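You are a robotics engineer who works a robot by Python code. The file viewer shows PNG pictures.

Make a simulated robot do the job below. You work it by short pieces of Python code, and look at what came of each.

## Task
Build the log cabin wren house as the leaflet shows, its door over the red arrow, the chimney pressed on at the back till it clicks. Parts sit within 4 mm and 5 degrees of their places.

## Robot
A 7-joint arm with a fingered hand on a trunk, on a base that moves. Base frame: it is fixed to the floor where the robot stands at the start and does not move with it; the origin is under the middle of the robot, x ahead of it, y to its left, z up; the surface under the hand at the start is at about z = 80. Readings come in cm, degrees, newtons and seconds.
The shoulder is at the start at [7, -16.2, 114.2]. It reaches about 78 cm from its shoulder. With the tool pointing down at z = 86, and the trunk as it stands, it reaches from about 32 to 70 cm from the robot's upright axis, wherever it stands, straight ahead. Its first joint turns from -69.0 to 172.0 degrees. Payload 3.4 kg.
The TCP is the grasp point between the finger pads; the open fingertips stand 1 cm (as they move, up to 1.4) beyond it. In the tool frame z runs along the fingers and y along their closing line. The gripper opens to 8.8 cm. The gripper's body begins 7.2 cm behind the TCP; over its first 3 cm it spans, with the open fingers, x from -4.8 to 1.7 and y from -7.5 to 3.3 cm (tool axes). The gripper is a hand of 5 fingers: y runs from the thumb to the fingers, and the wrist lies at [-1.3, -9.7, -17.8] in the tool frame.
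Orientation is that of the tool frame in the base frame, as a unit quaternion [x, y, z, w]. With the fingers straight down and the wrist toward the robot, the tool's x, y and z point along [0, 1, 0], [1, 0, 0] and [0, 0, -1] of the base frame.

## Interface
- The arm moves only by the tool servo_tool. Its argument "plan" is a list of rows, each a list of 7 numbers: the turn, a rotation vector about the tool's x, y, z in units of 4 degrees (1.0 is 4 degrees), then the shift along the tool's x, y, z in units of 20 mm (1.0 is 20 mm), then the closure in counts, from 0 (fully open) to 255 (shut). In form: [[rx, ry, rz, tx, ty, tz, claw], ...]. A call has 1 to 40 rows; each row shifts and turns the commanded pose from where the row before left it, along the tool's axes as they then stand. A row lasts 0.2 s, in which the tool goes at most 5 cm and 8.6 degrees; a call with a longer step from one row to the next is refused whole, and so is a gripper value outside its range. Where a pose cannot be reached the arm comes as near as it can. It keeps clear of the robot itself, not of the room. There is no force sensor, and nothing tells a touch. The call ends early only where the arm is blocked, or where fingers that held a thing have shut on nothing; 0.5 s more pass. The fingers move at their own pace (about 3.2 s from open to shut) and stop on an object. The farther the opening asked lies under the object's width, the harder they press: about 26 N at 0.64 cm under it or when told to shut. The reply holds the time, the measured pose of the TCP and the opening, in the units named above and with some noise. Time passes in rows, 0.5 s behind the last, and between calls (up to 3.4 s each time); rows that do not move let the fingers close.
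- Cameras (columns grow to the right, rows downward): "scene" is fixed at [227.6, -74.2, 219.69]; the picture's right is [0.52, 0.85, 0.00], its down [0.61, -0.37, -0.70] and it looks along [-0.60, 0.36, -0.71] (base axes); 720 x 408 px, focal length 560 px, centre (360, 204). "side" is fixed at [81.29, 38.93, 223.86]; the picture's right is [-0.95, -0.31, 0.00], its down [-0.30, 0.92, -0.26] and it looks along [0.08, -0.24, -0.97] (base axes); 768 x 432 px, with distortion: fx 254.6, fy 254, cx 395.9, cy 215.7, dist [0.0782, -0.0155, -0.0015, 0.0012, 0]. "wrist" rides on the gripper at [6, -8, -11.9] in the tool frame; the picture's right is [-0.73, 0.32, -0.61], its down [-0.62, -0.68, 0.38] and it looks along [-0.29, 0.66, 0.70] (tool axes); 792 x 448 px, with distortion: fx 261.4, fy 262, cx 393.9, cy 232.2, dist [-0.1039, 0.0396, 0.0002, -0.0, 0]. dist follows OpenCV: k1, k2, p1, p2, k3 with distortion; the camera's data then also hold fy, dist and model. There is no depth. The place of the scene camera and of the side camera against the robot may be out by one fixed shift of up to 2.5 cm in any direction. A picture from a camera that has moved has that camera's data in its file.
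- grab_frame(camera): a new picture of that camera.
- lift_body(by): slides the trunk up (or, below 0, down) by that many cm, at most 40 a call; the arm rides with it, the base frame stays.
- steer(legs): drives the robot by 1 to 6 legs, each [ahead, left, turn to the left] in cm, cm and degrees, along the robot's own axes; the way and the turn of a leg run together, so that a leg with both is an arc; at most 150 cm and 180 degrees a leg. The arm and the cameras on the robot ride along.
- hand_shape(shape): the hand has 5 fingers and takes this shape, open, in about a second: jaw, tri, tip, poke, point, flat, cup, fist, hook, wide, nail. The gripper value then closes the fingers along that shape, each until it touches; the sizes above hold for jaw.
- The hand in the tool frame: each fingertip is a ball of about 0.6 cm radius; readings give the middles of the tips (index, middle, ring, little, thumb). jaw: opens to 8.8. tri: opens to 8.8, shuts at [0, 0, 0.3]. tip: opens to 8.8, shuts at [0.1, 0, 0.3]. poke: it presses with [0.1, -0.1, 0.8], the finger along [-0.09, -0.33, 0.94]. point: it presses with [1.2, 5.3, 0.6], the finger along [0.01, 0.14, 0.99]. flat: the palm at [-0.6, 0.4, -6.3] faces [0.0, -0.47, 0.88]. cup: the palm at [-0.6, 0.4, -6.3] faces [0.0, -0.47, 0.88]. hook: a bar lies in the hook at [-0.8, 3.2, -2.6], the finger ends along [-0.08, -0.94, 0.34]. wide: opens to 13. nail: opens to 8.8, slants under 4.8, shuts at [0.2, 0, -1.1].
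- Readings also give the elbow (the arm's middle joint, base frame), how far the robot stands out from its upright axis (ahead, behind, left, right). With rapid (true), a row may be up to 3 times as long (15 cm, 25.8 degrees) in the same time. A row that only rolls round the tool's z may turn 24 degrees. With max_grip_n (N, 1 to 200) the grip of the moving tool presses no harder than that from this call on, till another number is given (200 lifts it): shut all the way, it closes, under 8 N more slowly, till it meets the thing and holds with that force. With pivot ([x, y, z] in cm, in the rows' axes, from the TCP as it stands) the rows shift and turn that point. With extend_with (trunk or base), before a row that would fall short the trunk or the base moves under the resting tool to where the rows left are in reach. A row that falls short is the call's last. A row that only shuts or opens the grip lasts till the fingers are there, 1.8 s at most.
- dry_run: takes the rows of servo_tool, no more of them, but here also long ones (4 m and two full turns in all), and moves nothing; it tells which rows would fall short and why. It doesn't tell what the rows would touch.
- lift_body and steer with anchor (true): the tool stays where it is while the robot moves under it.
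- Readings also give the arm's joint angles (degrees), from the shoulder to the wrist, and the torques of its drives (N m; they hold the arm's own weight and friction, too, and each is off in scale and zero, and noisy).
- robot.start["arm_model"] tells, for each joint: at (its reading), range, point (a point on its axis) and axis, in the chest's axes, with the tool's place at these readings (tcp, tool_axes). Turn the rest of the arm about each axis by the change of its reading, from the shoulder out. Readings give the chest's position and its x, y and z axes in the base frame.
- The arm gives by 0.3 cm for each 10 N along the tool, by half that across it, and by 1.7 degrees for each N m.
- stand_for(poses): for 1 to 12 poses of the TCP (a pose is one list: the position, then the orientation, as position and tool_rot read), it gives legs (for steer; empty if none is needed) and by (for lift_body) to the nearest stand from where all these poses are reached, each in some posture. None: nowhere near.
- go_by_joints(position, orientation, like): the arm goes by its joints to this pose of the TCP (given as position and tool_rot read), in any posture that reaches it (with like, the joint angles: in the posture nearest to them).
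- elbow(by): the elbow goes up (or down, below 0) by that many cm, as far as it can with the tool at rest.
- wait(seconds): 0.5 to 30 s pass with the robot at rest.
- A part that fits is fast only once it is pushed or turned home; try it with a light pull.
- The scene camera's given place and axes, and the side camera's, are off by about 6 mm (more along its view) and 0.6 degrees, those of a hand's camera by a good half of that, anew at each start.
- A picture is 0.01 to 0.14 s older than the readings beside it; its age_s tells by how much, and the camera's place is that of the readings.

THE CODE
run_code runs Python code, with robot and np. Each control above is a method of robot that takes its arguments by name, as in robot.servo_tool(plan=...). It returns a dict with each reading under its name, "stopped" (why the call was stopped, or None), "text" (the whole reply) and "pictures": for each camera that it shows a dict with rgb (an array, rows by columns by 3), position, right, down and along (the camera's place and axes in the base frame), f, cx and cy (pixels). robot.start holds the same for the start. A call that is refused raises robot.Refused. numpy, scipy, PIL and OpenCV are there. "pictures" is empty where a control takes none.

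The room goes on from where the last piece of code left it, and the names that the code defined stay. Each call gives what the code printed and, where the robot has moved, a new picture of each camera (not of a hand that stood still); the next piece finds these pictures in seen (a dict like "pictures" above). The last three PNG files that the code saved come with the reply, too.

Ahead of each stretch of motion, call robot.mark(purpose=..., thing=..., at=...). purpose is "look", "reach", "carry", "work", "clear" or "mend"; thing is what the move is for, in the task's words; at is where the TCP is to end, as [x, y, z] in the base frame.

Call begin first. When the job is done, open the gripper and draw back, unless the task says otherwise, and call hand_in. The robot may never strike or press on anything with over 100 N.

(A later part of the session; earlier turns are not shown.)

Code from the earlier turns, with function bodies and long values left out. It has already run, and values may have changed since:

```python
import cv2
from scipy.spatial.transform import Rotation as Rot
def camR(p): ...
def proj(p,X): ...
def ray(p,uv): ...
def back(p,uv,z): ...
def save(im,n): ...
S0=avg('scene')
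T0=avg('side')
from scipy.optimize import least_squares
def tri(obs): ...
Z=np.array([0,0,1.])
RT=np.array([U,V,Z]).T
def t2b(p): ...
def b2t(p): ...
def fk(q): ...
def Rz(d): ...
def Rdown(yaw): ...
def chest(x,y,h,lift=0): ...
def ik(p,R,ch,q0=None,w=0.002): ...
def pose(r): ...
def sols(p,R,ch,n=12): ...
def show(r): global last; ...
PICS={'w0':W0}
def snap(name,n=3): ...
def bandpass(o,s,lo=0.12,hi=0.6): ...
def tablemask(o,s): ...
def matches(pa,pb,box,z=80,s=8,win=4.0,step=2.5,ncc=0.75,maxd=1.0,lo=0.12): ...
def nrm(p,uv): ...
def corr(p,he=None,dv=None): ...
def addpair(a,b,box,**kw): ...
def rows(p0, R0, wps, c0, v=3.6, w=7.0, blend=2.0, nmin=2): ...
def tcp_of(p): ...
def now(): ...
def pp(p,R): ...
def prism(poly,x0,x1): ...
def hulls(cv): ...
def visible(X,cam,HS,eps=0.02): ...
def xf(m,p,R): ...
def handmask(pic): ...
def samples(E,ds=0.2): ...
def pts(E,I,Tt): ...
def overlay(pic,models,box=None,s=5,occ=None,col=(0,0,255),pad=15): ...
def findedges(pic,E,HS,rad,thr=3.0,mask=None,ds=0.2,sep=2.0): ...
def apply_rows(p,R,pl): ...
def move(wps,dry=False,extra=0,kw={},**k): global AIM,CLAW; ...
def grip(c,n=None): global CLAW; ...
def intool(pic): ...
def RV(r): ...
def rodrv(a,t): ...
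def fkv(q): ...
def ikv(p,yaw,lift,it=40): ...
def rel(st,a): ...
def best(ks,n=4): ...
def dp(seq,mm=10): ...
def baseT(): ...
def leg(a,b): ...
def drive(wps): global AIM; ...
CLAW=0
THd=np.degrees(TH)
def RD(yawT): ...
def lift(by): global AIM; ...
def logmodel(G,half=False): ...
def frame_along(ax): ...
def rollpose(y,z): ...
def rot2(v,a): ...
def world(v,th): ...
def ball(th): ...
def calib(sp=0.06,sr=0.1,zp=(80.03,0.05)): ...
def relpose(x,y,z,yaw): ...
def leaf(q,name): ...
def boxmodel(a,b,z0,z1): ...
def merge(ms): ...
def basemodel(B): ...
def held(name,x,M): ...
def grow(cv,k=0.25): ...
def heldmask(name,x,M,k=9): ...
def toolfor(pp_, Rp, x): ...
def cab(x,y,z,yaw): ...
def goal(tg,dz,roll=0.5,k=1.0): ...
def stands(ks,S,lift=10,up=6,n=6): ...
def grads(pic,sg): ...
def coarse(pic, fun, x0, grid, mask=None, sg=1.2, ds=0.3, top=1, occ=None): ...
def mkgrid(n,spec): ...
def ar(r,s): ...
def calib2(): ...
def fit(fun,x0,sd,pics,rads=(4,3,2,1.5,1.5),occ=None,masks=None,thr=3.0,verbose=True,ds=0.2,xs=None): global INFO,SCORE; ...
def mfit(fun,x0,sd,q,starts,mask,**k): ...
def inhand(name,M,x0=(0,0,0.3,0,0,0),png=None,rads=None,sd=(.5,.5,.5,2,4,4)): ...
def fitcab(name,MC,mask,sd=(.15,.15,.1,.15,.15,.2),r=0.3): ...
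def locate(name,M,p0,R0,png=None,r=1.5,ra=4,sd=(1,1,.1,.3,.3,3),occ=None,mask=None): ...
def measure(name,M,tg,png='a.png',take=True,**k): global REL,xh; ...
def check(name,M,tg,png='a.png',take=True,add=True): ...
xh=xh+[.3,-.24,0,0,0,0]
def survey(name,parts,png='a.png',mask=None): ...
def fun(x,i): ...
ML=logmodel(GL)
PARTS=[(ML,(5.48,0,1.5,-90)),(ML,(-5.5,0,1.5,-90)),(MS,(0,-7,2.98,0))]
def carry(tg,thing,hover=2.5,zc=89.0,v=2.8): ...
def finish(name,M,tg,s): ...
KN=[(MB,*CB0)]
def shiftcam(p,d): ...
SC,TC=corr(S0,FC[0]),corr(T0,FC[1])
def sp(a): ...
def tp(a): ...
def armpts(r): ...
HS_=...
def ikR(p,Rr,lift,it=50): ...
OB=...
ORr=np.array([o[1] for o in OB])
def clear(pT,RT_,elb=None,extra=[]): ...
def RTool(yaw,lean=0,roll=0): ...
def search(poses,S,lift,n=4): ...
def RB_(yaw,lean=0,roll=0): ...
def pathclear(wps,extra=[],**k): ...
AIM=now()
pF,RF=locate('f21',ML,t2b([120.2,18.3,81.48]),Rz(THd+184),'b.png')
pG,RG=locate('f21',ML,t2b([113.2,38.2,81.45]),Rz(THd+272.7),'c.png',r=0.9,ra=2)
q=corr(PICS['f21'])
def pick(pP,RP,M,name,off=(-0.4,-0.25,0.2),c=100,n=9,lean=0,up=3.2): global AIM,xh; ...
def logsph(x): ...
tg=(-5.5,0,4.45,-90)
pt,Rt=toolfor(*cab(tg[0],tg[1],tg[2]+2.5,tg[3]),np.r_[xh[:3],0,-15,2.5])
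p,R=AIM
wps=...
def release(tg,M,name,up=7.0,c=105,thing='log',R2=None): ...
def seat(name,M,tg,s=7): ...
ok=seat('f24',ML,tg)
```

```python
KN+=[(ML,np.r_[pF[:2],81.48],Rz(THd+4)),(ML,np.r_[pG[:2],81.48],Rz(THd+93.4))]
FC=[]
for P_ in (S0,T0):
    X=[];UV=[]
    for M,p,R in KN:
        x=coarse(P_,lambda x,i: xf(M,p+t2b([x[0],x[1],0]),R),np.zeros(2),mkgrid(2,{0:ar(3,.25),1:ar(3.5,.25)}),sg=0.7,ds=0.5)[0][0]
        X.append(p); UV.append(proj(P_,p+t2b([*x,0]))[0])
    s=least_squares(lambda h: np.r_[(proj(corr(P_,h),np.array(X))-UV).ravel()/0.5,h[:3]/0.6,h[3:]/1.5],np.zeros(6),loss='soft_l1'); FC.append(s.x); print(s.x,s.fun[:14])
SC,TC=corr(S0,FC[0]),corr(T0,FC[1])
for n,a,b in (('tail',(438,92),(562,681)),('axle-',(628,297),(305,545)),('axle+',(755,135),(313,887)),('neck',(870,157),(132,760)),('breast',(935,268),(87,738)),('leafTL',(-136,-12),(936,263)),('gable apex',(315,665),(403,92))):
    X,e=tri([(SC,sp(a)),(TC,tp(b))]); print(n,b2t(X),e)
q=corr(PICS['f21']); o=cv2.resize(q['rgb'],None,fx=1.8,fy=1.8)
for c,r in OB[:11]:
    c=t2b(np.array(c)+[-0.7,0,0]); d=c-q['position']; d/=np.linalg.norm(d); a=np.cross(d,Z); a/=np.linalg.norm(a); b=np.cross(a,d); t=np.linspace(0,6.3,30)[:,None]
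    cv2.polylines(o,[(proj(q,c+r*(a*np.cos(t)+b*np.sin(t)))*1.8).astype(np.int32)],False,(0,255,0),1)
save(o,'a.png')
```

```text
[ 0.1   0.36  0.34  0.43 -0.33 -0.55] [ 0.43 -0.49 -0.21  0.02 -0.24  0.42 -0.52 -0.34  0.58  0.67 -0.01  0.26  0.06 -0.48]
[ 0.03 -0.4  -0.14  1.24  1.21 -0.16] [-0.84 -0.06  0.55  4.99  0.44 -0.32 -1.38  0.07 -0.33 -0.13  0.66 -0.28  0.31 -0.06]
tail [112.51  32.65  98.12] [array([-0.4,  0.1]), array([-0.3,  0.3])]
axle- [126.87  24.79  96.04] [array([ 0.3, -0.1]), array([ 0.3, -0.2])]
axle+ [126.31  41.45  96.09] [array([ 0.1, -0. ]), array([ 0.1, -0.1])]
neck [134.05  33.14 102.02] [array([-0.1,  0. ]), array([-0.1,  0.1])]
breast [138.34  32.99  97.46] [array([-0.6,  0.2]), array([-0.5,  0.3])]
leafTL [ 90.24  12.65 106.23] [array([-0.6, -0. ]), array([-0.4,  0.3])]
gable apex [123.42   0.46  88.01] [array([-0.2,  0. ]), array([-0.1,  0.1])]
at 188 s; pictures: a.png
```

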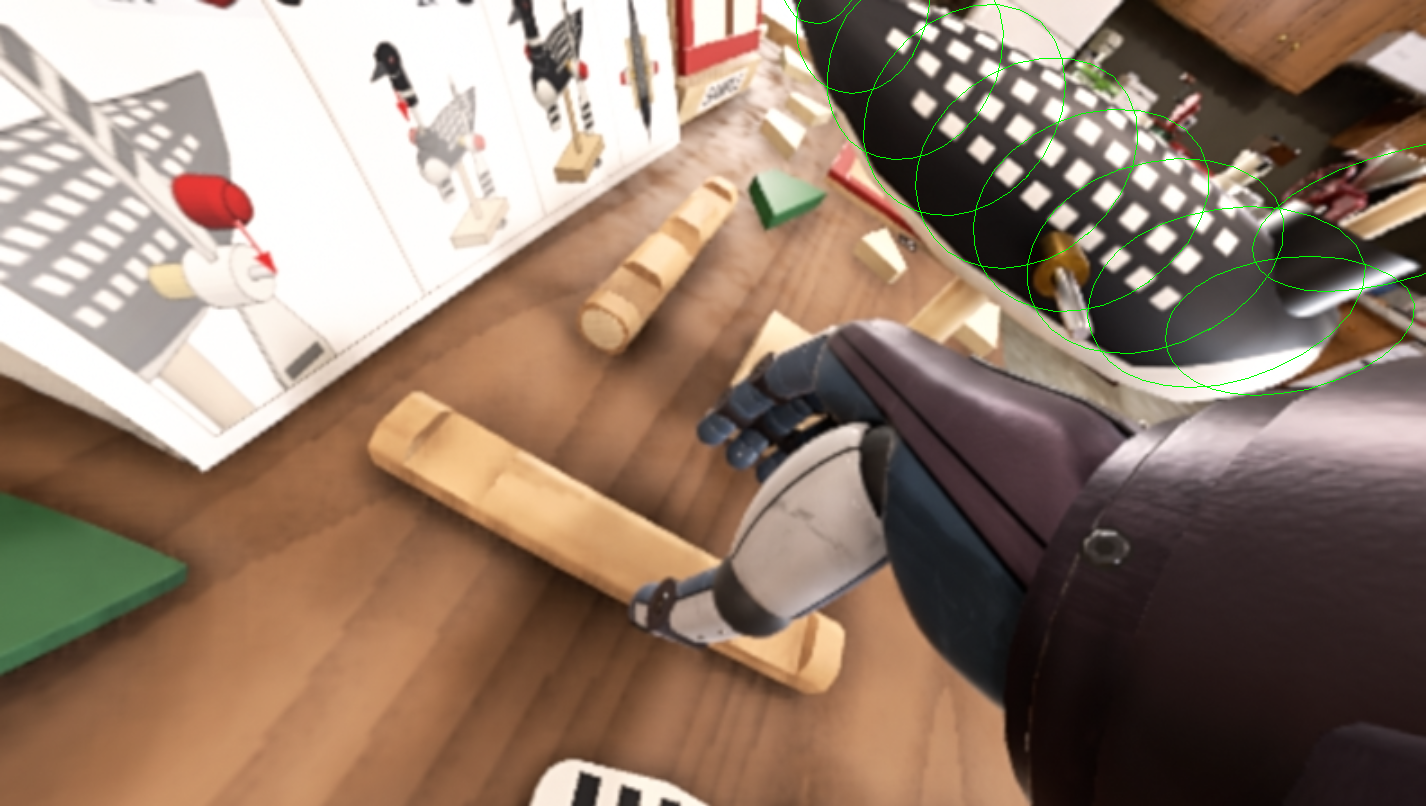

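```python
nl=11+17+6; OC=np.array([o[0] for o in OB],float); OC[:nl]+=[-0.6,0.4,-0.3]; OC[nl:]+=[-0.4,0,0]
def clear(pT,RT_,elb=None,extra=[]):
    S=[(pT+RT_@np.array(a),r) for a,r in HS_[4:]+extra]
    if elb is not None: W=pT+RT_@[-1.3,-9.7,-17.8]; S+=[(W+(elb-W)*s,4.6) for s in (.2,.4,.6,.8,1)]
    C=np.array([s[0] for s in S]); r=np.array([s[1] for s in S])
    d=np.linalg.norm(C[:,None]-OC[None],axis=2)-r[:,None]-ORr[None]
    dl=np.where((C[:,1]>9)&(C[:,1]<61),(C[:,0]-105.6+0.04*(C[:,1]-13))*.86+(C[:,2]-80)*.51-r,99)
    return np.minimum(d.min(1),dl)
print(clear(np.array([111.6,41,81.9]),RTool(183.4,21)))
SG=np.array([(u,v,h) for u in (166,170,174,178) for v in range(8,45,4) for h in range(170,211,10)],float)
search([((111.6,41,81.9),RTool(183.4,21)),((110,44,93),RTool(183.4,21)),((108,44,108),RTool(183.4,21))],SG,10,14)
SB=np.array([(u,v,h) for u in range(176,200,3) for v in range(-76,-30,4) for h in range(170,221,10)],float)
print('front'); search([((140,-49,z),RTool(184,21)) for z in (86.3,108)],SB,10,6)
print('front + D'); search([((140,-49,z),RTool(184,21)) for z in (86.3,100)]+[((124,-14.2,81.8),RTool(272,-10))],SB,10,4)
```

```text
[2.95 9.81 6.7  8.33 7.01 4.82 2.01 5.4 ]
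  lift 10 [166.  36. 210.] [32. 31. 28.] clear [np.float64(2.0), np.float64(7.3), np.float64(13.3)]
  lift 10 [170.  36. 210.] [27. 32. 28.] clear [np.float64(2.0), np.float64(7.3), np.float64(13.3)]
  lift 10 [166.  32. 200.] [29. 34. 27.] clear [np.float64(2.0), np.float64(7.3), np.float64(13.3)]
  lift 10 [166.  28. 190.] [26. 35. 26.] clear [np.float64(2.0), np.float64(7.3), np.float64(13.3)]
  lift 10 [174.  40. 210.] [27. 35. 26.] clear [np.float64(2.0), np.float64(7.3), np.float64(13.3)]
  lift 10 [166.  32. 210.] [25. 26. 30.] clear [np.float64(2.0), np.float64(7.3), np.float64(13.3)]
  lift 10 [174.  36. 200.] [25. 36. 25.] clear [np.float64(2.0), np.float64(7.3), np.float64(13.3)]
  lift 10 [178.  44. 210.] [26. 37. 25.] clear [np.float64(2.0), np.float64(7.3), np.float64(13.3)]
  lift 10 [178.  28. 190.] [25. 36. 25.] clear [np.float64(2.0), np.float64(7.3), np.float64(13.3)]
  lift 10 [166.  24. 180.] [25. 37. 25.] clear [np.float64(2.0), np.float64(7.3), np.float64(13.3)]
  lift 10 [178.  24. 190.] [28. 38. 24.] clear [np.float64(2.0), np.float64(7.3), np.float64(13.3)]
  lift 10 [178.  36. 190.] [24. 38. 25.] clear [np.float64(2.0), np.float64(7.3), np.float64(13.3)]
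  lift 10 [178.  40. 200.] [24. 37. 25.] clear [np.float64(2.0), np.float64(7.3), np.float64(13.3)]
  lift 10 [170.  32. 190.] [27. 38. 24.] clear [np.float64(2.0), np.float64(7.3), np.float64(13.3)]
front
  lift 10 [197. -60. 200.] [27. 26.] clear [np.float64(41.6), np.float64(49.6)]
  lift 10 [197. -64. 190.] [27. 26.] clear [np.float64(41.6), np.float64(49.6)]
  lift 10 [197. -76. 180.] [29. 25.] clear [np.float64(41.6), np.float64(49.6)]
  lift 10 [197. -72. 180.] [27. 25.] clear [np.float64(41.6), np.float64(49.6)]
  lift 10 [194. -72. 180.] [25. 26.] clear [np.float64(41.6), np.float64(49.6)]
  lift 10 [194. -64. 190.] [28. 25.] clear [np.float64(41.6), np.float64(49.6)]
front + D
  lift 10 [185. -32. 190.] [10.  6.  8.] clear [np.float64(26.7), np.float64(36.2), np.float64(6.1)]
  lift 10 [182. -32. 180.] [ 8.  6. 13.] clear [np.float64(26.5), np.float64(36.3), np.float64(6.1)]
  lift 10 [179. -36. 170.] [8. 6. 6.] clear [np.float64(27.2), np.float64(36.2), np.float64(6.1)]
  lift 10 [179. -32. 170.] [ 8.  6. 14.] clear [np.float64(26.9), np.float64(36.2), np.float64(6.1)]
at 188 s; pictures: none, as the robot has not moved
```

```python
robot.mark(purpose='reach',thing='door log',at=t2b([111.7,41,81.9]).tolist())
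p,R=relpose(63,-29.5,106,-6.6)
move([(p,R@RV([0,21,0]),95)],v=3.6)
drive([(177,26,190)]); AIM=now(); snap('g0')
wps=[(t2b([111,43.5,94]),RB_(183.4,21),95),(t2b([111.5,42,87]),RB_(183.4,21),95,2.0)]
assert pathclear(wps,v=3.0)>2
move(wps,v=3.0)
snap('g1',5); print('elbow',b2t(last['elbow']))
pG,RG=locate('g1',ML,np.r_[pG[:2],81.45],Rz(THd+273.4),'b.png',r=0.9,ra=2)
```

```text
t 191.7 stop None | p [107.09  32.18 105.89] T [111.06 -13.   105.89] yaw -151.26 zax [0.172, -0.312, -0.934] w 5.39
   q [99.2, 55.3, -109.4, 72.3, 101.9, -38.9, 27.5] base [175.34, 44.64, -144.5] chest [175.26, 44.69, 123.9]
   err T [-0.01  0.1  -0.08] [ 0.   -0.05 -0.11] 14 rows
[[ -8.86 -53.97  -2.1 ]]
t 195.8 stop None | p [ 82.9   84.53 105.99] T [109.65  44.65 105.99] yaw -153.55 zax [0.161, -0.322, -0.933] w 5.39
   q [102.5, 63.6, -110.3, 82.7, 98.0, -38.1, 30.9] base [151.62, 94.47, -146.7] chest [149.11, 91.02, 124.38]
   baseT [ 176.67   26.48 -170.1 ] aim err [-0.07  0.15 -0.02] [-0.13  0.02 -0.02]
clearance [11.1  9.5  8.3  7.7  7.5  7.   6.1  4.8  4.1]
t 198.7 stop None | p [85.82 82.95 87.03] T [111.71  42.04  87.03] yaw -152.60 zax [0.175, -0.321, -0.931] w 5.39
   q [78.2, 53.9, -114.3, 73.9, 90.4, -12.1, 35.9] base [151.63, 94.46, -146.8] chest [149.37, 90.92, 124.37]
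   err T [-0.06  0.23  0.06] [-0.43 -0.53  0.56] 9 rows
elbow [143.84  60.58 119.06]
fit [0.2, -0.12, 0.04, 0.05, 0.07, 0.13] sd [0.01, 0.01, 0.02, 0.22, 0.18, 0.08] n [310] rms 0.44 score 209 of [208, 209, 208, 208, 208]
   at T [111.9   38.03  81.49] ypr [-86.47   0.07   0.05]
at 199 s; pictures: scene, wrist, side, b.png
```

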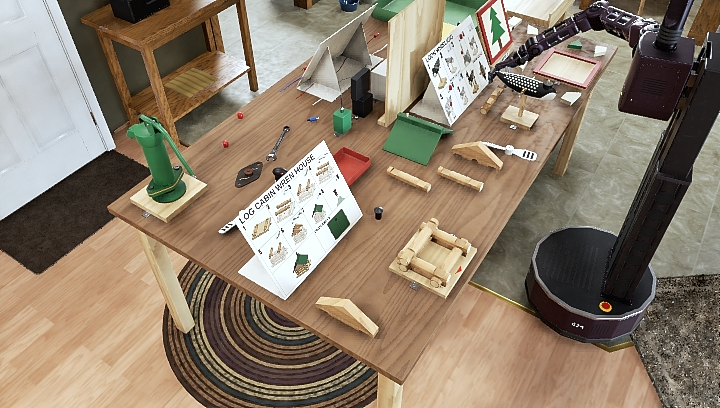

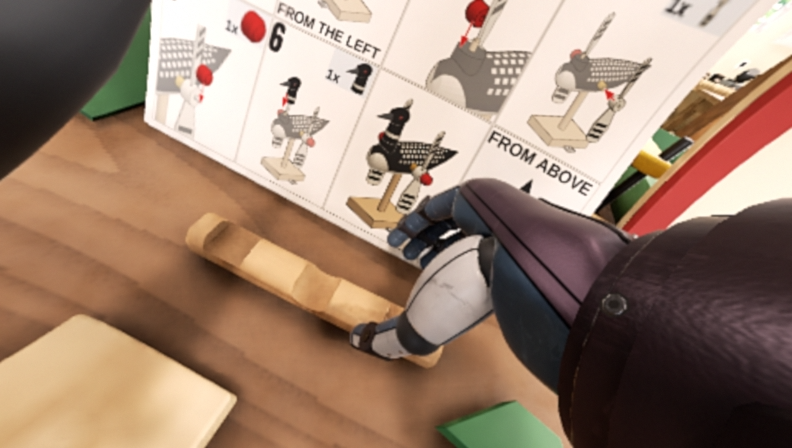

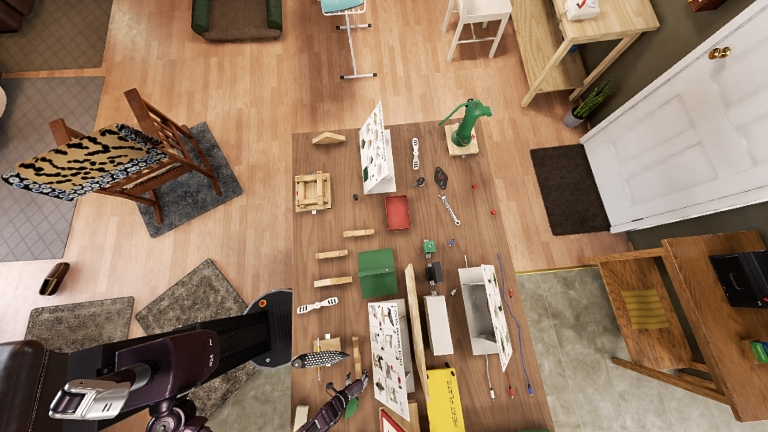

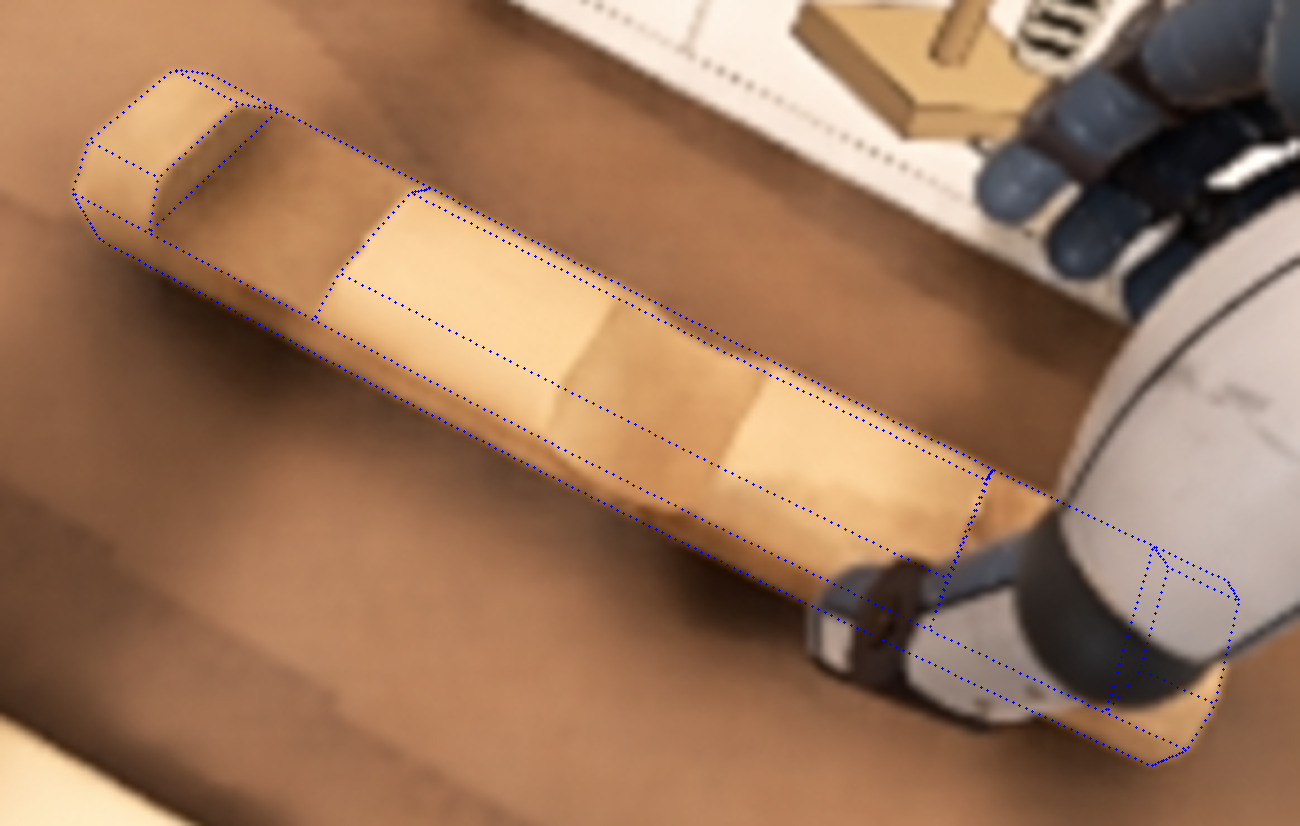

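```python
q=corr(PICS['g1']); o=q['rgb'].copy()
for c,r in zip(OC[:6],ORr[:6]):
    c=t2b(c); d=c-q['position']; D=np.linalg.norm(d); d/=D; a=np.cross(d,Z); a/=np.linalg.norm(a); b=np.cross(a,d); t=np.linspace(0,6.3,200)[:,None]
    X=c+r/np.sqrt(1-(r/D)**2)*(a*np.cos(t)+b*np.sin(t)); cc=(X-q['position'])@camR(q).T
    for u,v in proj(q,X[(cc[:,2]>0)&(np.hypot(cc[:,0],cc[:,1])<2*cc[:,2])]): cv2.circle(o,(int(u),int(v)),1,(0,255,0),-1)
save(o,'c.png')
# the loon's real outline must not lie outside the model
dd=ray(q,[[150,3],[120,58],[75,115],[5,178]]); v_=t2b(OC[:8])-q['position']
gap=[(np.linalg.norm(v_-np.outer(v_@d,d),axis=1)-ORr[:8]).min() for d in dd]; print(np.round(gap,2)); assert max(gap)<0.6
pG[2]=81.47
pick(pG,RG,ML,'g2',off=(2.65,-.2,0.5),lean=21.5,n=10)
robot.mark(purpose='carry',thing='door log',at=t2b([140,-49.3,86.5]).tolist())
p,R=AIM; move([(p+t2b([0,0.6,2.5]),R,255)],v=1.0)
snap('g3'); xh=inhand('g3',ML,x0=xh,png='a.png'); print(last['fingertips'])
```

```text
[-0.63 -0.73 -0.39 -0.54]
t 200.0 stop None | p [86.34 81.62 81.91] T [111.65  40.62  81.91] yaw -152.26 zax [0.18, -0.329, -0.927] w 5.33
   q [67.1, 48.4, -106.6, 64.8, 98.9, -9.4, 23.5] base [151.63, 94.46, -146.8] chest [149.38, 90.91, 124.37]
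   err T [-0.    0.27 -0.05] [-0.53 -0.34  0.79] 5 rows
fit [2.45, -0.18, 1.47, -0.69, -22.34, 0.68] sd [0.01, 0.01, 0.01, 0.27, 0.17, 0.1] n [290] rms 0.43 score 182 of [182, 182, 182, 182, 182]
t 202.9 stop None | p [86.32 81.57 81.92] T [111.62  40.58  81.92] yaw -152.41 zax [0.179, -0.329, -0.927] w 2.43
   q [67.2, 48.3, -106.8, 64.8, 98.7, -9.3, 23.9] base [151.63, 94.46, -146.8] chest [149.37, 90.91, 124.37]
   tips [[0.48, 1.51, 0.29], [-0.88, 1.5, 0.26]] [-0.03, -2.32, 0.14]
t 204.3 stop None | p [86.3  82.2  84.46] T [111.85  41.17  84.46] yaw -152.81 zax [0.18, -0.333, -0.925] w 2.38
   q [74.0, 50.9, -113.6, 69.9, 95.3, -8.9, 31.5] base [151.63, 94.46, -146.8] chest [149.36, 90.91, 124.32]
   err T [ 0.1   0.12 -0.17] [-0.74 -0.6   0.4 ] 4 rows
fit [2.51, -0.31, 1.51, -0.83, -23.83, 2.74] sd [0.02, 0.01, 0.01, 0.32, 0.19, 0.11] n [269] rms 0.44 score 157 of [157, 157, 157, 157, 157]
[[0.48, 1.51, 0.29], [-0.88, 1.5, 0.26], [-2.34, 1.5, 0.03], [-3.6, 2.99, -0.97], [-0.06, -2.36, 0.37]]
at 204 s; pictures: scene, wrist, side, c.png, a.png
```

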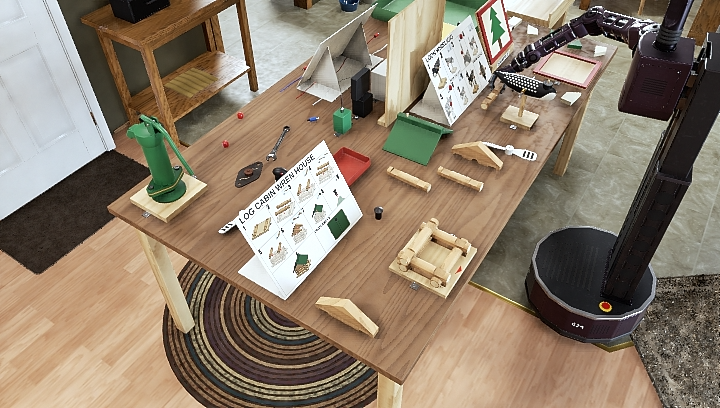

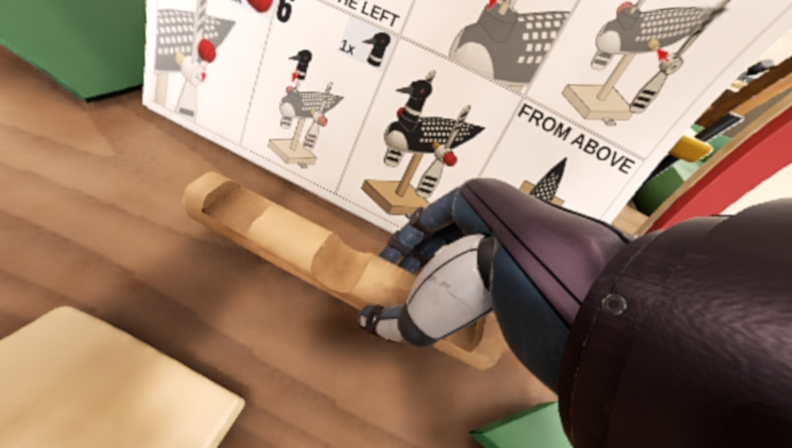

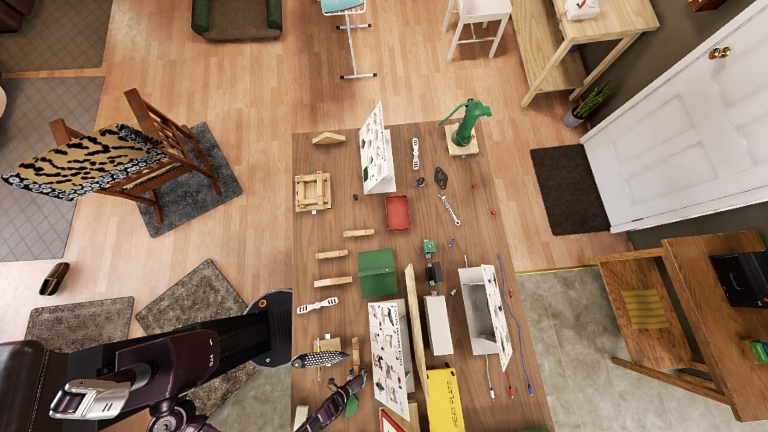

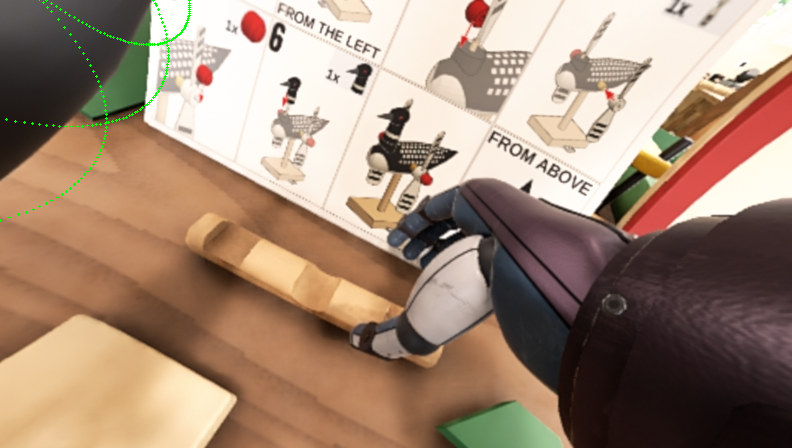

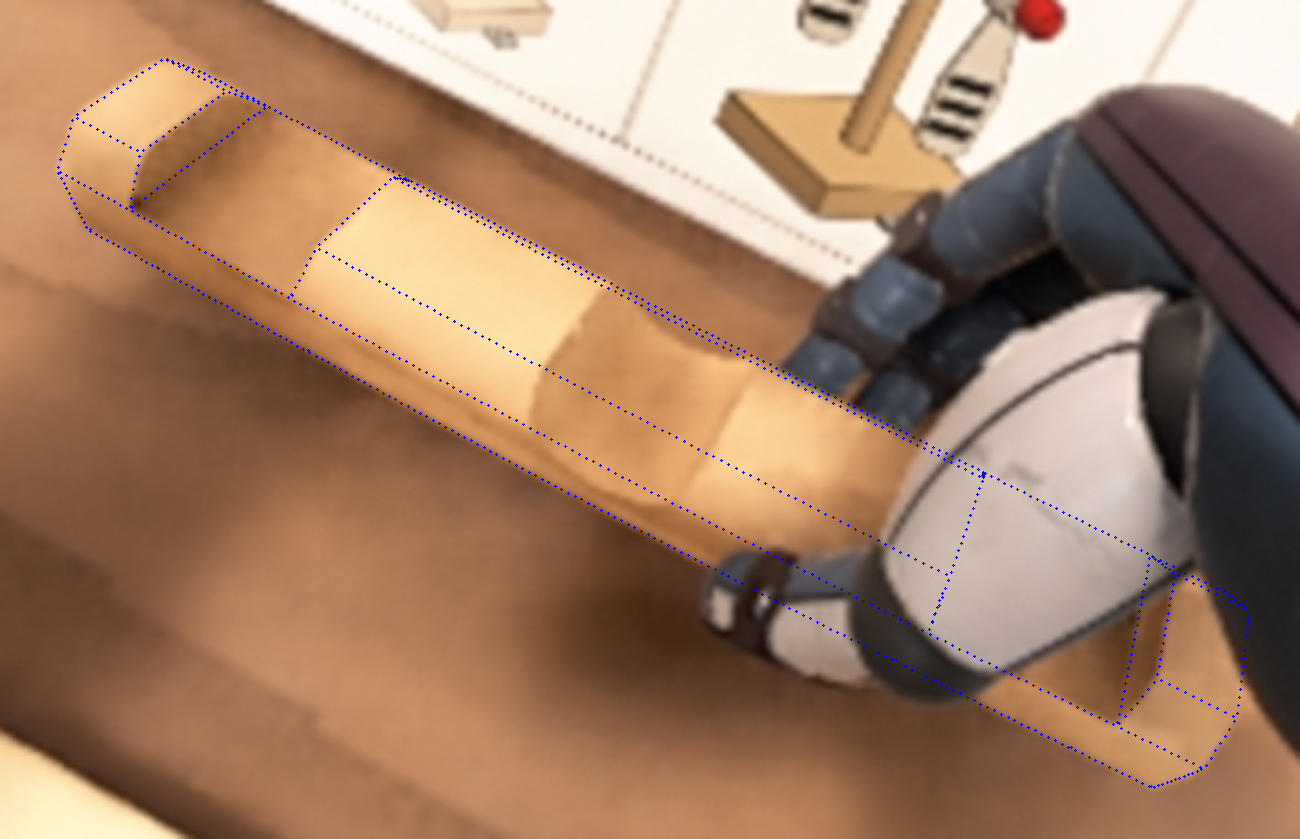

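```python
R=AIM[1]
wps=[(t2b([109.5,44.5,90]),R,255),(t2b([107.5,45.5,98]),R,255),(t2b([107.5,44.5,105.5]),R,255)]
assert pathclear(wps,extra=logsph(xh),v=2.2)>1.5
move(wps,v=2.2)
snap('g4'); xh=inhand('g4',ML,x0=xh,png='a.png'); print(last['fingertips'])
```

```text
clearance [3.2 4.1 4.5 4.9 5.  3.7 2.7 2.4 2.6 3.6 5.  5.8]
t 207.8 stop None | p [ 81.31  83.77 105.41] T [107.89  44.59 105.41] yaw -153.20 zax [0.167, -0.329, -0.93] w 2.33
   q [95.3, 60.8, -101.6, 76.0, 99.3, -40.0, 26.0] base [151.63, 94.46, -146.8] chest [149.33, 90.94, 124.4]
   err T [0.13 0.19 0.04] [-0.13  0.09 -0.2 ] 12 rows
fit [2.51, -0.33, 1.53, -1.52, -24.1, 2.38] sd [0.03, 0.01, 0.01, 0.31, 0.28, 0.13] n [290] rms 0.60 score 157 of [156, 157, 157, 157, 157]
[[0.48, 1.51, 0.29], [-0.88, 1.5, 0.26], [-2.34, 1.5, 0.03], [-3.58, 2.89, -0.93], [-0.09, -2.31, 0.26]]
at 208 s; pictures: scene, wrist, side, a.png
```

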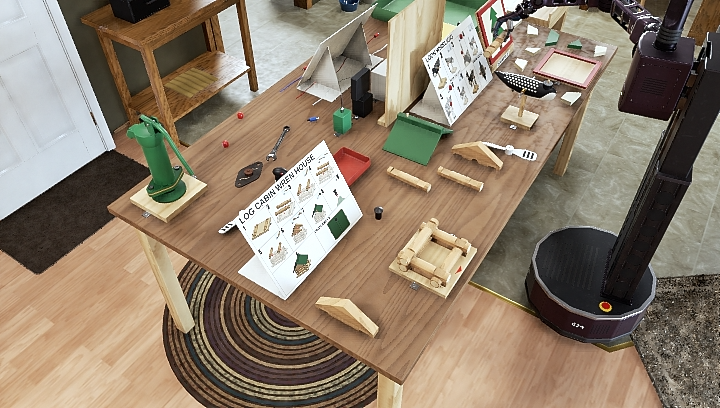

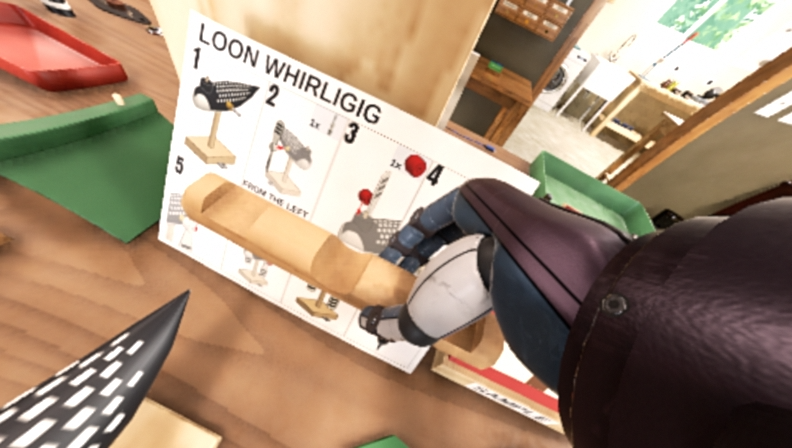

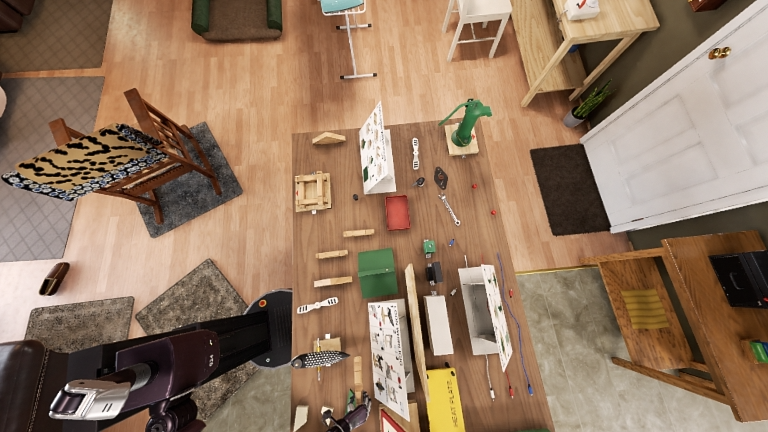

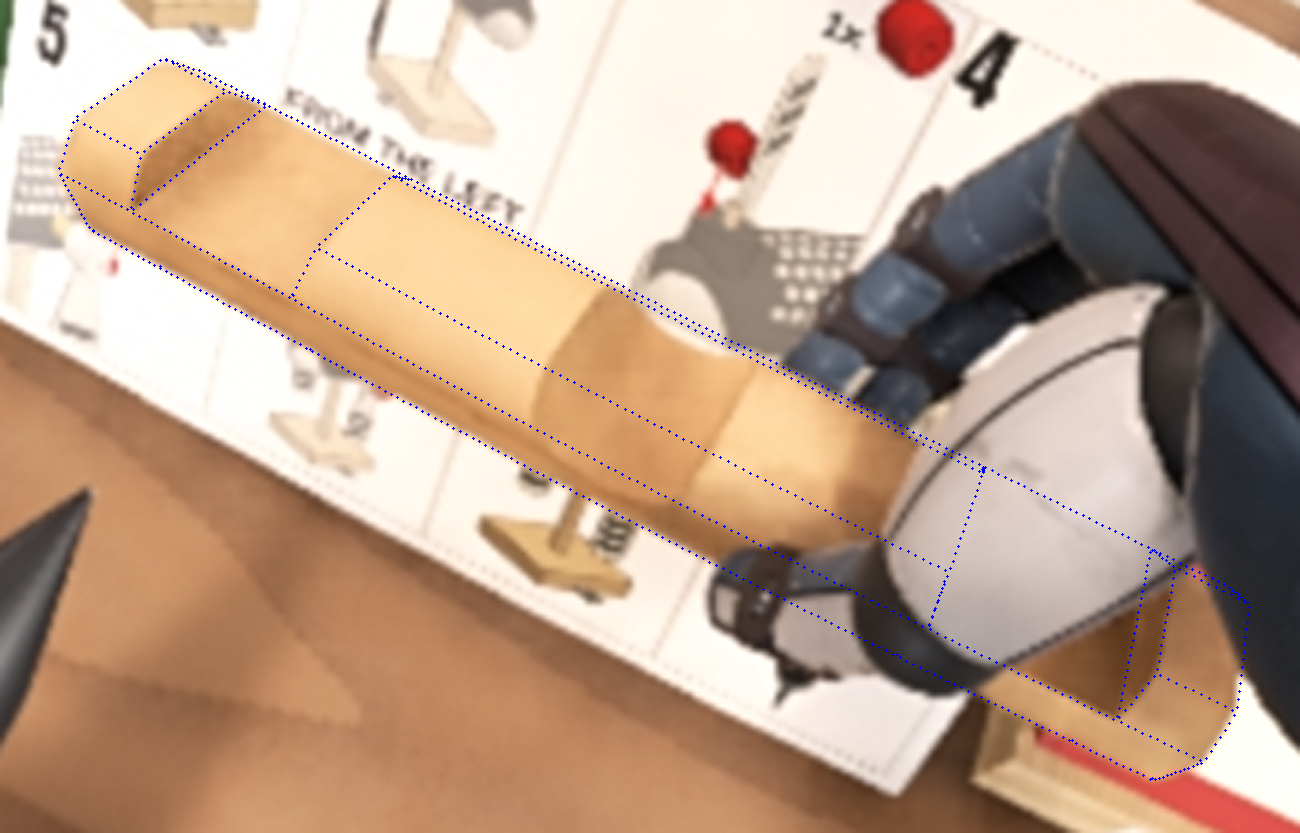

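```python
drive([(192,-52,192)]); AIM=now()
snap('g5'); xh=inhand('g5',ML,x0=xh)
tg=(5.5,0,4.45,-90)
pt,Rt=toolfor(*cab(tg[0],tg[1],tg[2]+2.6,tg[3]),np.r_[xh[:3],0,xh[4:]])
move([(pt+[0,0,3],Rt,255),(pt,Rt,255,1.5)],v=2.6)
measure('g6',ML,tg)
def tipsincab():
    C,ph,Rh,p,R=REL; return (np.array(last['fingertips'])@R.T+p-C[0])@C[1]
print(tipsincab())
```

```text
[[-0.21 79.96  2.2 ]]
t 211.9 stop None | p [127.53  14.61 105.36] T [122.84 -37.24 105.36] yaw -150.91 zax [0.178, -0.321, -0.93] w 2.24
   q [93.3, 52.1, -102.1, 64.0, 104.2, -40.7, 21.0] base [197.86, 28.09, -144.5] chest [197.69, 27.92, 124.08]
   baseT [ 192.74  -52.8  -167.9 ] aim err [-0.08  0.52 -0.13] [-0.01  0.2  -0.24]
fit [2.49, -0.29, 1.58, 0.13, -25.02, 3.06] sd [0.03, 0.01, 0.01, 0.36, 0.27, 0.14] n [267] rms 0.44 score 151 of [151, 150, 151, 151, 151]
t 215.7 stop None | p [147.54  10.23  89.09] T [139.47 -49.21  89.09] yaw -152.01 zax [0.19, -0.374, -0.908] w 2.22
   q [69.4, 55.7, -102.1, 107.2, 25.7, -36.6, 101.6] base [197.36, 27.9, -144.3] chest [197.56, 28.17, 123.71]
   err T [-0.17 -0.1   0.28] [ 0.19 -0.16  0.15] 13 rows
fit [2.47, -0.33, 1.59, -0.16, -24.76, 1.86] sd [0.02, 0.01, 0.01, 0.26, 0.23, 0.11] n [298] rms 0.39 score 173 of [172, 172, 173, 173, 173]
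fit [-0.01, 0.02, 0.09, 0.04, 0.0, -0.1] sd [0.0, 0.01, 0.01, 0.08, 0.05, 0.03] n [903] rms 0.45 score 537 of [537, 537, 537]
PART off [-0.11 -0.08  2.76] ang [-0.14  0.24  1.38] | by readings [-0.12 -0.08  2.85]
[[3.47 2.16 7.51]
 [3.26 3.34 6.97]
 [3.28 4.86 6.7 ]
 [2.05 6.37 7.03]
 [7.1  2.9  7.31]]
at 216 s; pictures: scene, wrist, side, a.png
```

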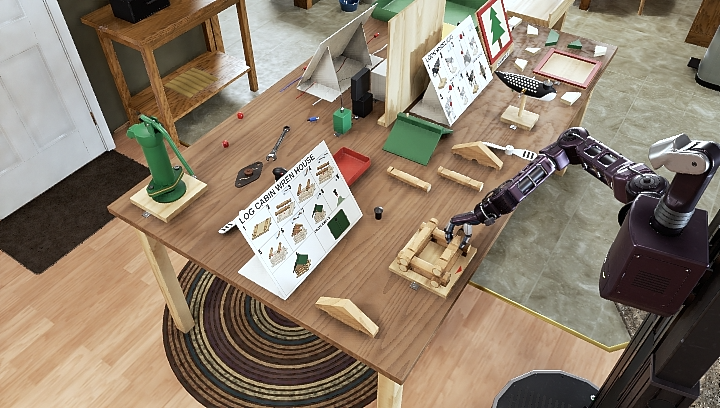

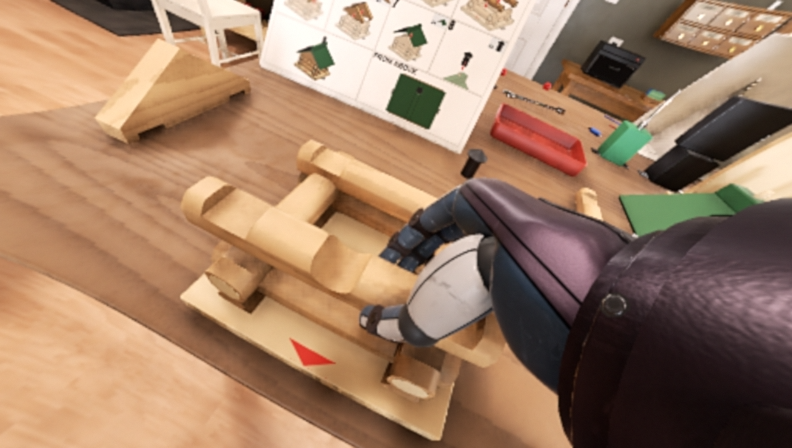

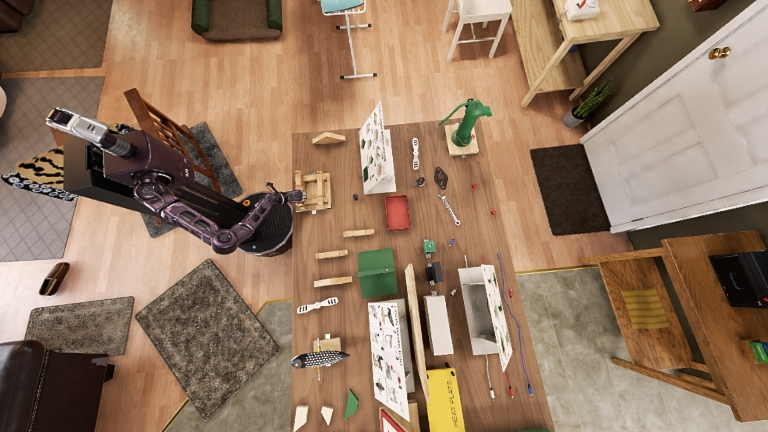

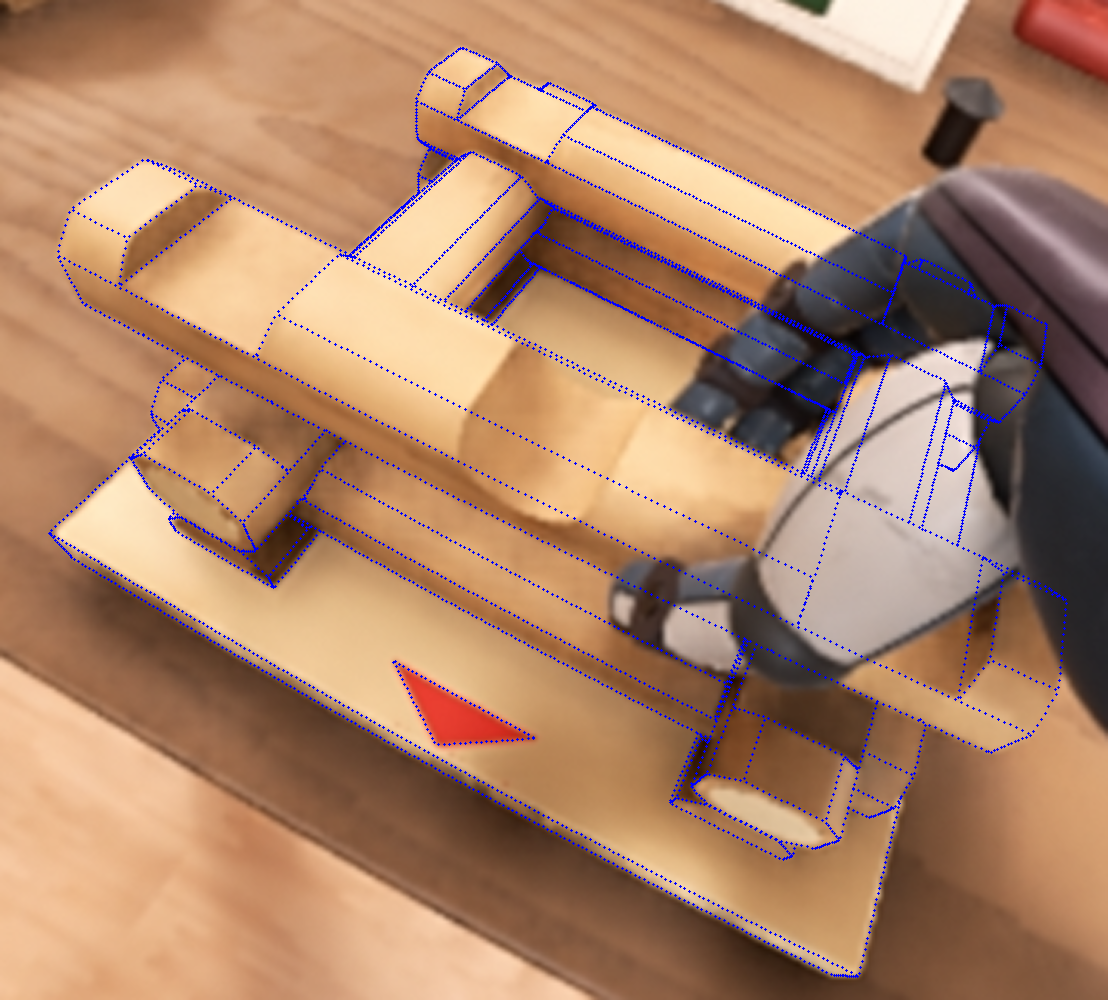

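```python
def goal(tg,dz,roll=0.5,k=1.0,tilt=(0,0,0)):
    C,ph,Rh,p,R=REL
    rv=Rot.from_matrix(C[1]@RV(tilt)@Rz(tg[3])@Rh.T).as_rotvec(); ax=Rh[:,0]; rv=k*(rv-(1-roll)*ax*(ax@rv)); dR=Rot.from_rotvec(rv).as_matrix()
    pt=C[0]+C[1]@(np.array(tg[:3])+[0,0,dz])
    return AIM[0]+(pt+dR@(p-ph))-p,dR@AIM[1]
move([(*goal(tg,1.3,k=.8,tilt=(1.6,0,0)),255,1.0),(*goal(tg,0.65,k=.8,tilt=(1.6,0,0)),255,0.5)],v=1.0,blend=0)
measure('g7',ML,tg); print(tipsincab())
```

```text
t 216.9 stop None | p [147.63  10.37  87.26] T [139.61 -49.11  87.26] yaw -153.08 zax [0.177, -0.363, -0.915] w 2.31
   q [65.9, 54.2, -101.9, 105.0, 20.7, -37.1, 105.2] base [197.36, 27.89, -144.3] chest [197.43, 28.17, 124.06]
   err T [-0.09 -0.07  0.22] [-0.21 -0.05 -0.03] 4 rows
fit [2.49, -0.33, 1.55, -0.3, -24.14, 1.6] sd [0.02, 0.01, 0.01, 0.27, 0.23, 0.11] n [284] rms 0.43 score 158 of [156, 157, 157, 158, 158]
fit [0.0, -0.05, -0.01, 0.06, 0.01, -0.11] sd [0.0, 0.01, 0.01, 0.07, 0.06, 0.03] n [895] rms 0.47 score 507 of [507, 505, 507]
PART off [0.05 0.09 0.75] ang [0.23 0.44 0.34] | by readings [0.05 0.02 0.75]
[[3.69 2.37 5.49]
 [3.5  3.57 4.97]
 [3.44 5.04 4.71]
 [2.41 6.54 5.19]
 [7.36 2.98 5.36]]
at 217 s; pictures: scene, wrist, side, a.png
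```

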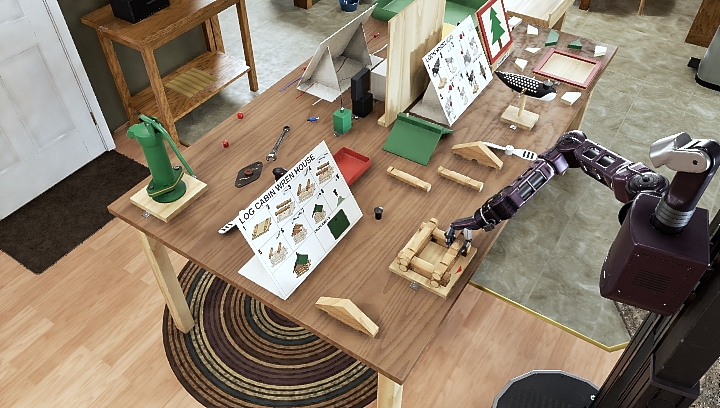

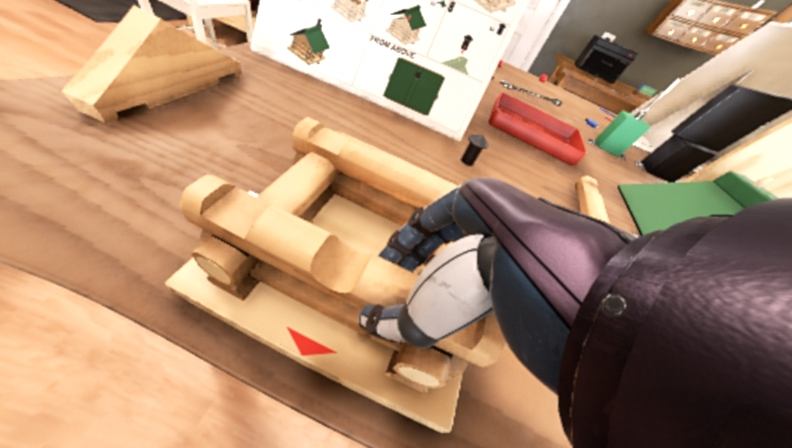

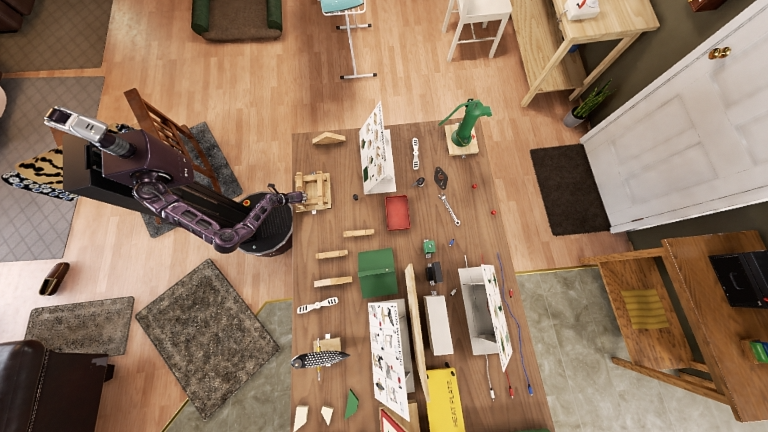

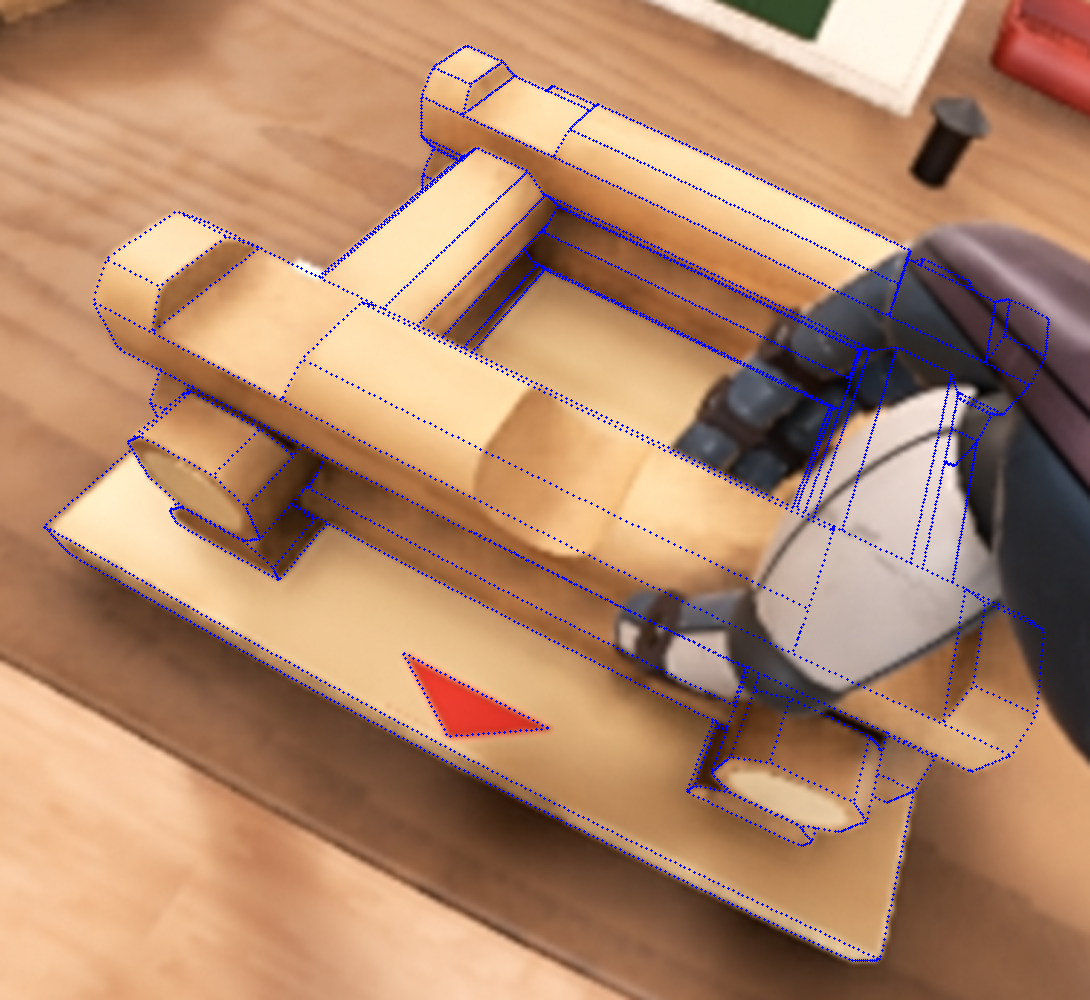

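```python
move([(*goal(tg,0.22,k=.8,tilt=(1.6,0,0)),255)],v=0.3)
off,ang=measure('g8',ML,tg); print(tipsincab(),last['joint torques'],PICS['g7']['r']['joint torques'])
if abs(off[0])+abs(np.radians(ang[2]))*7<0.17 and abs(off[1])<0.16 and off[2]<0.5: release(tg,ML,'g9',thing='door log',up=7,R2=RB_(190,12))
```

```text
t 218.0 stop None | p [147.55  10.44  87.1 ] T [139.56 -49.02  87.1 ] yaw -153.29 zax [0.162, -0.344, -0.925] w 2.31
   q [66.2, 53.3, -102.1, 104.7, 21.0, -38.8, 104.6] base [197.36, 27.9, -144.3] chest [197.58, 28.27, 124.01]
   err T [-0.1  0.1  0.5] [0.07 0.3  0.11] 3 rows
fit [2.5, -0.33, 1.52, -0.06, -23.33, 1.4] sd [0.02, 0.01, 0.01, 0.28, 0.24, 0.12] n [280] rms 0.47 score 146 of [146, 146, 146, 146, 146]
fit [0.05, 0.02, -0.03, -0.06, 0.01, -0.05] sd [0.0, 0.01, 0.01, 0.07, 0.05, 0.03] n [892] rms 0.47 score 521 of [521, 521, 521]
PART off [-0.04  0.08  0.53] ang [0.93 0.4  0.39] | by readings [0.01 0.11 0.5 ]
[[3.61 2.36 5.31]
 [3.42 3.57 4.82]
 [3.36 5.04 4.6 ]
 [2.47 6.49 5.1 ]
 [7.28 2.96 5.19]] [6.83, 1.76, 2.92, 0.72, 0.22, 0.18, 0.06] [9.49, 2.1, 4.81, 1.36, -0.16, 0.07, 0.03]
at 218 s; pictures: scene, wrist, side, a.png
```

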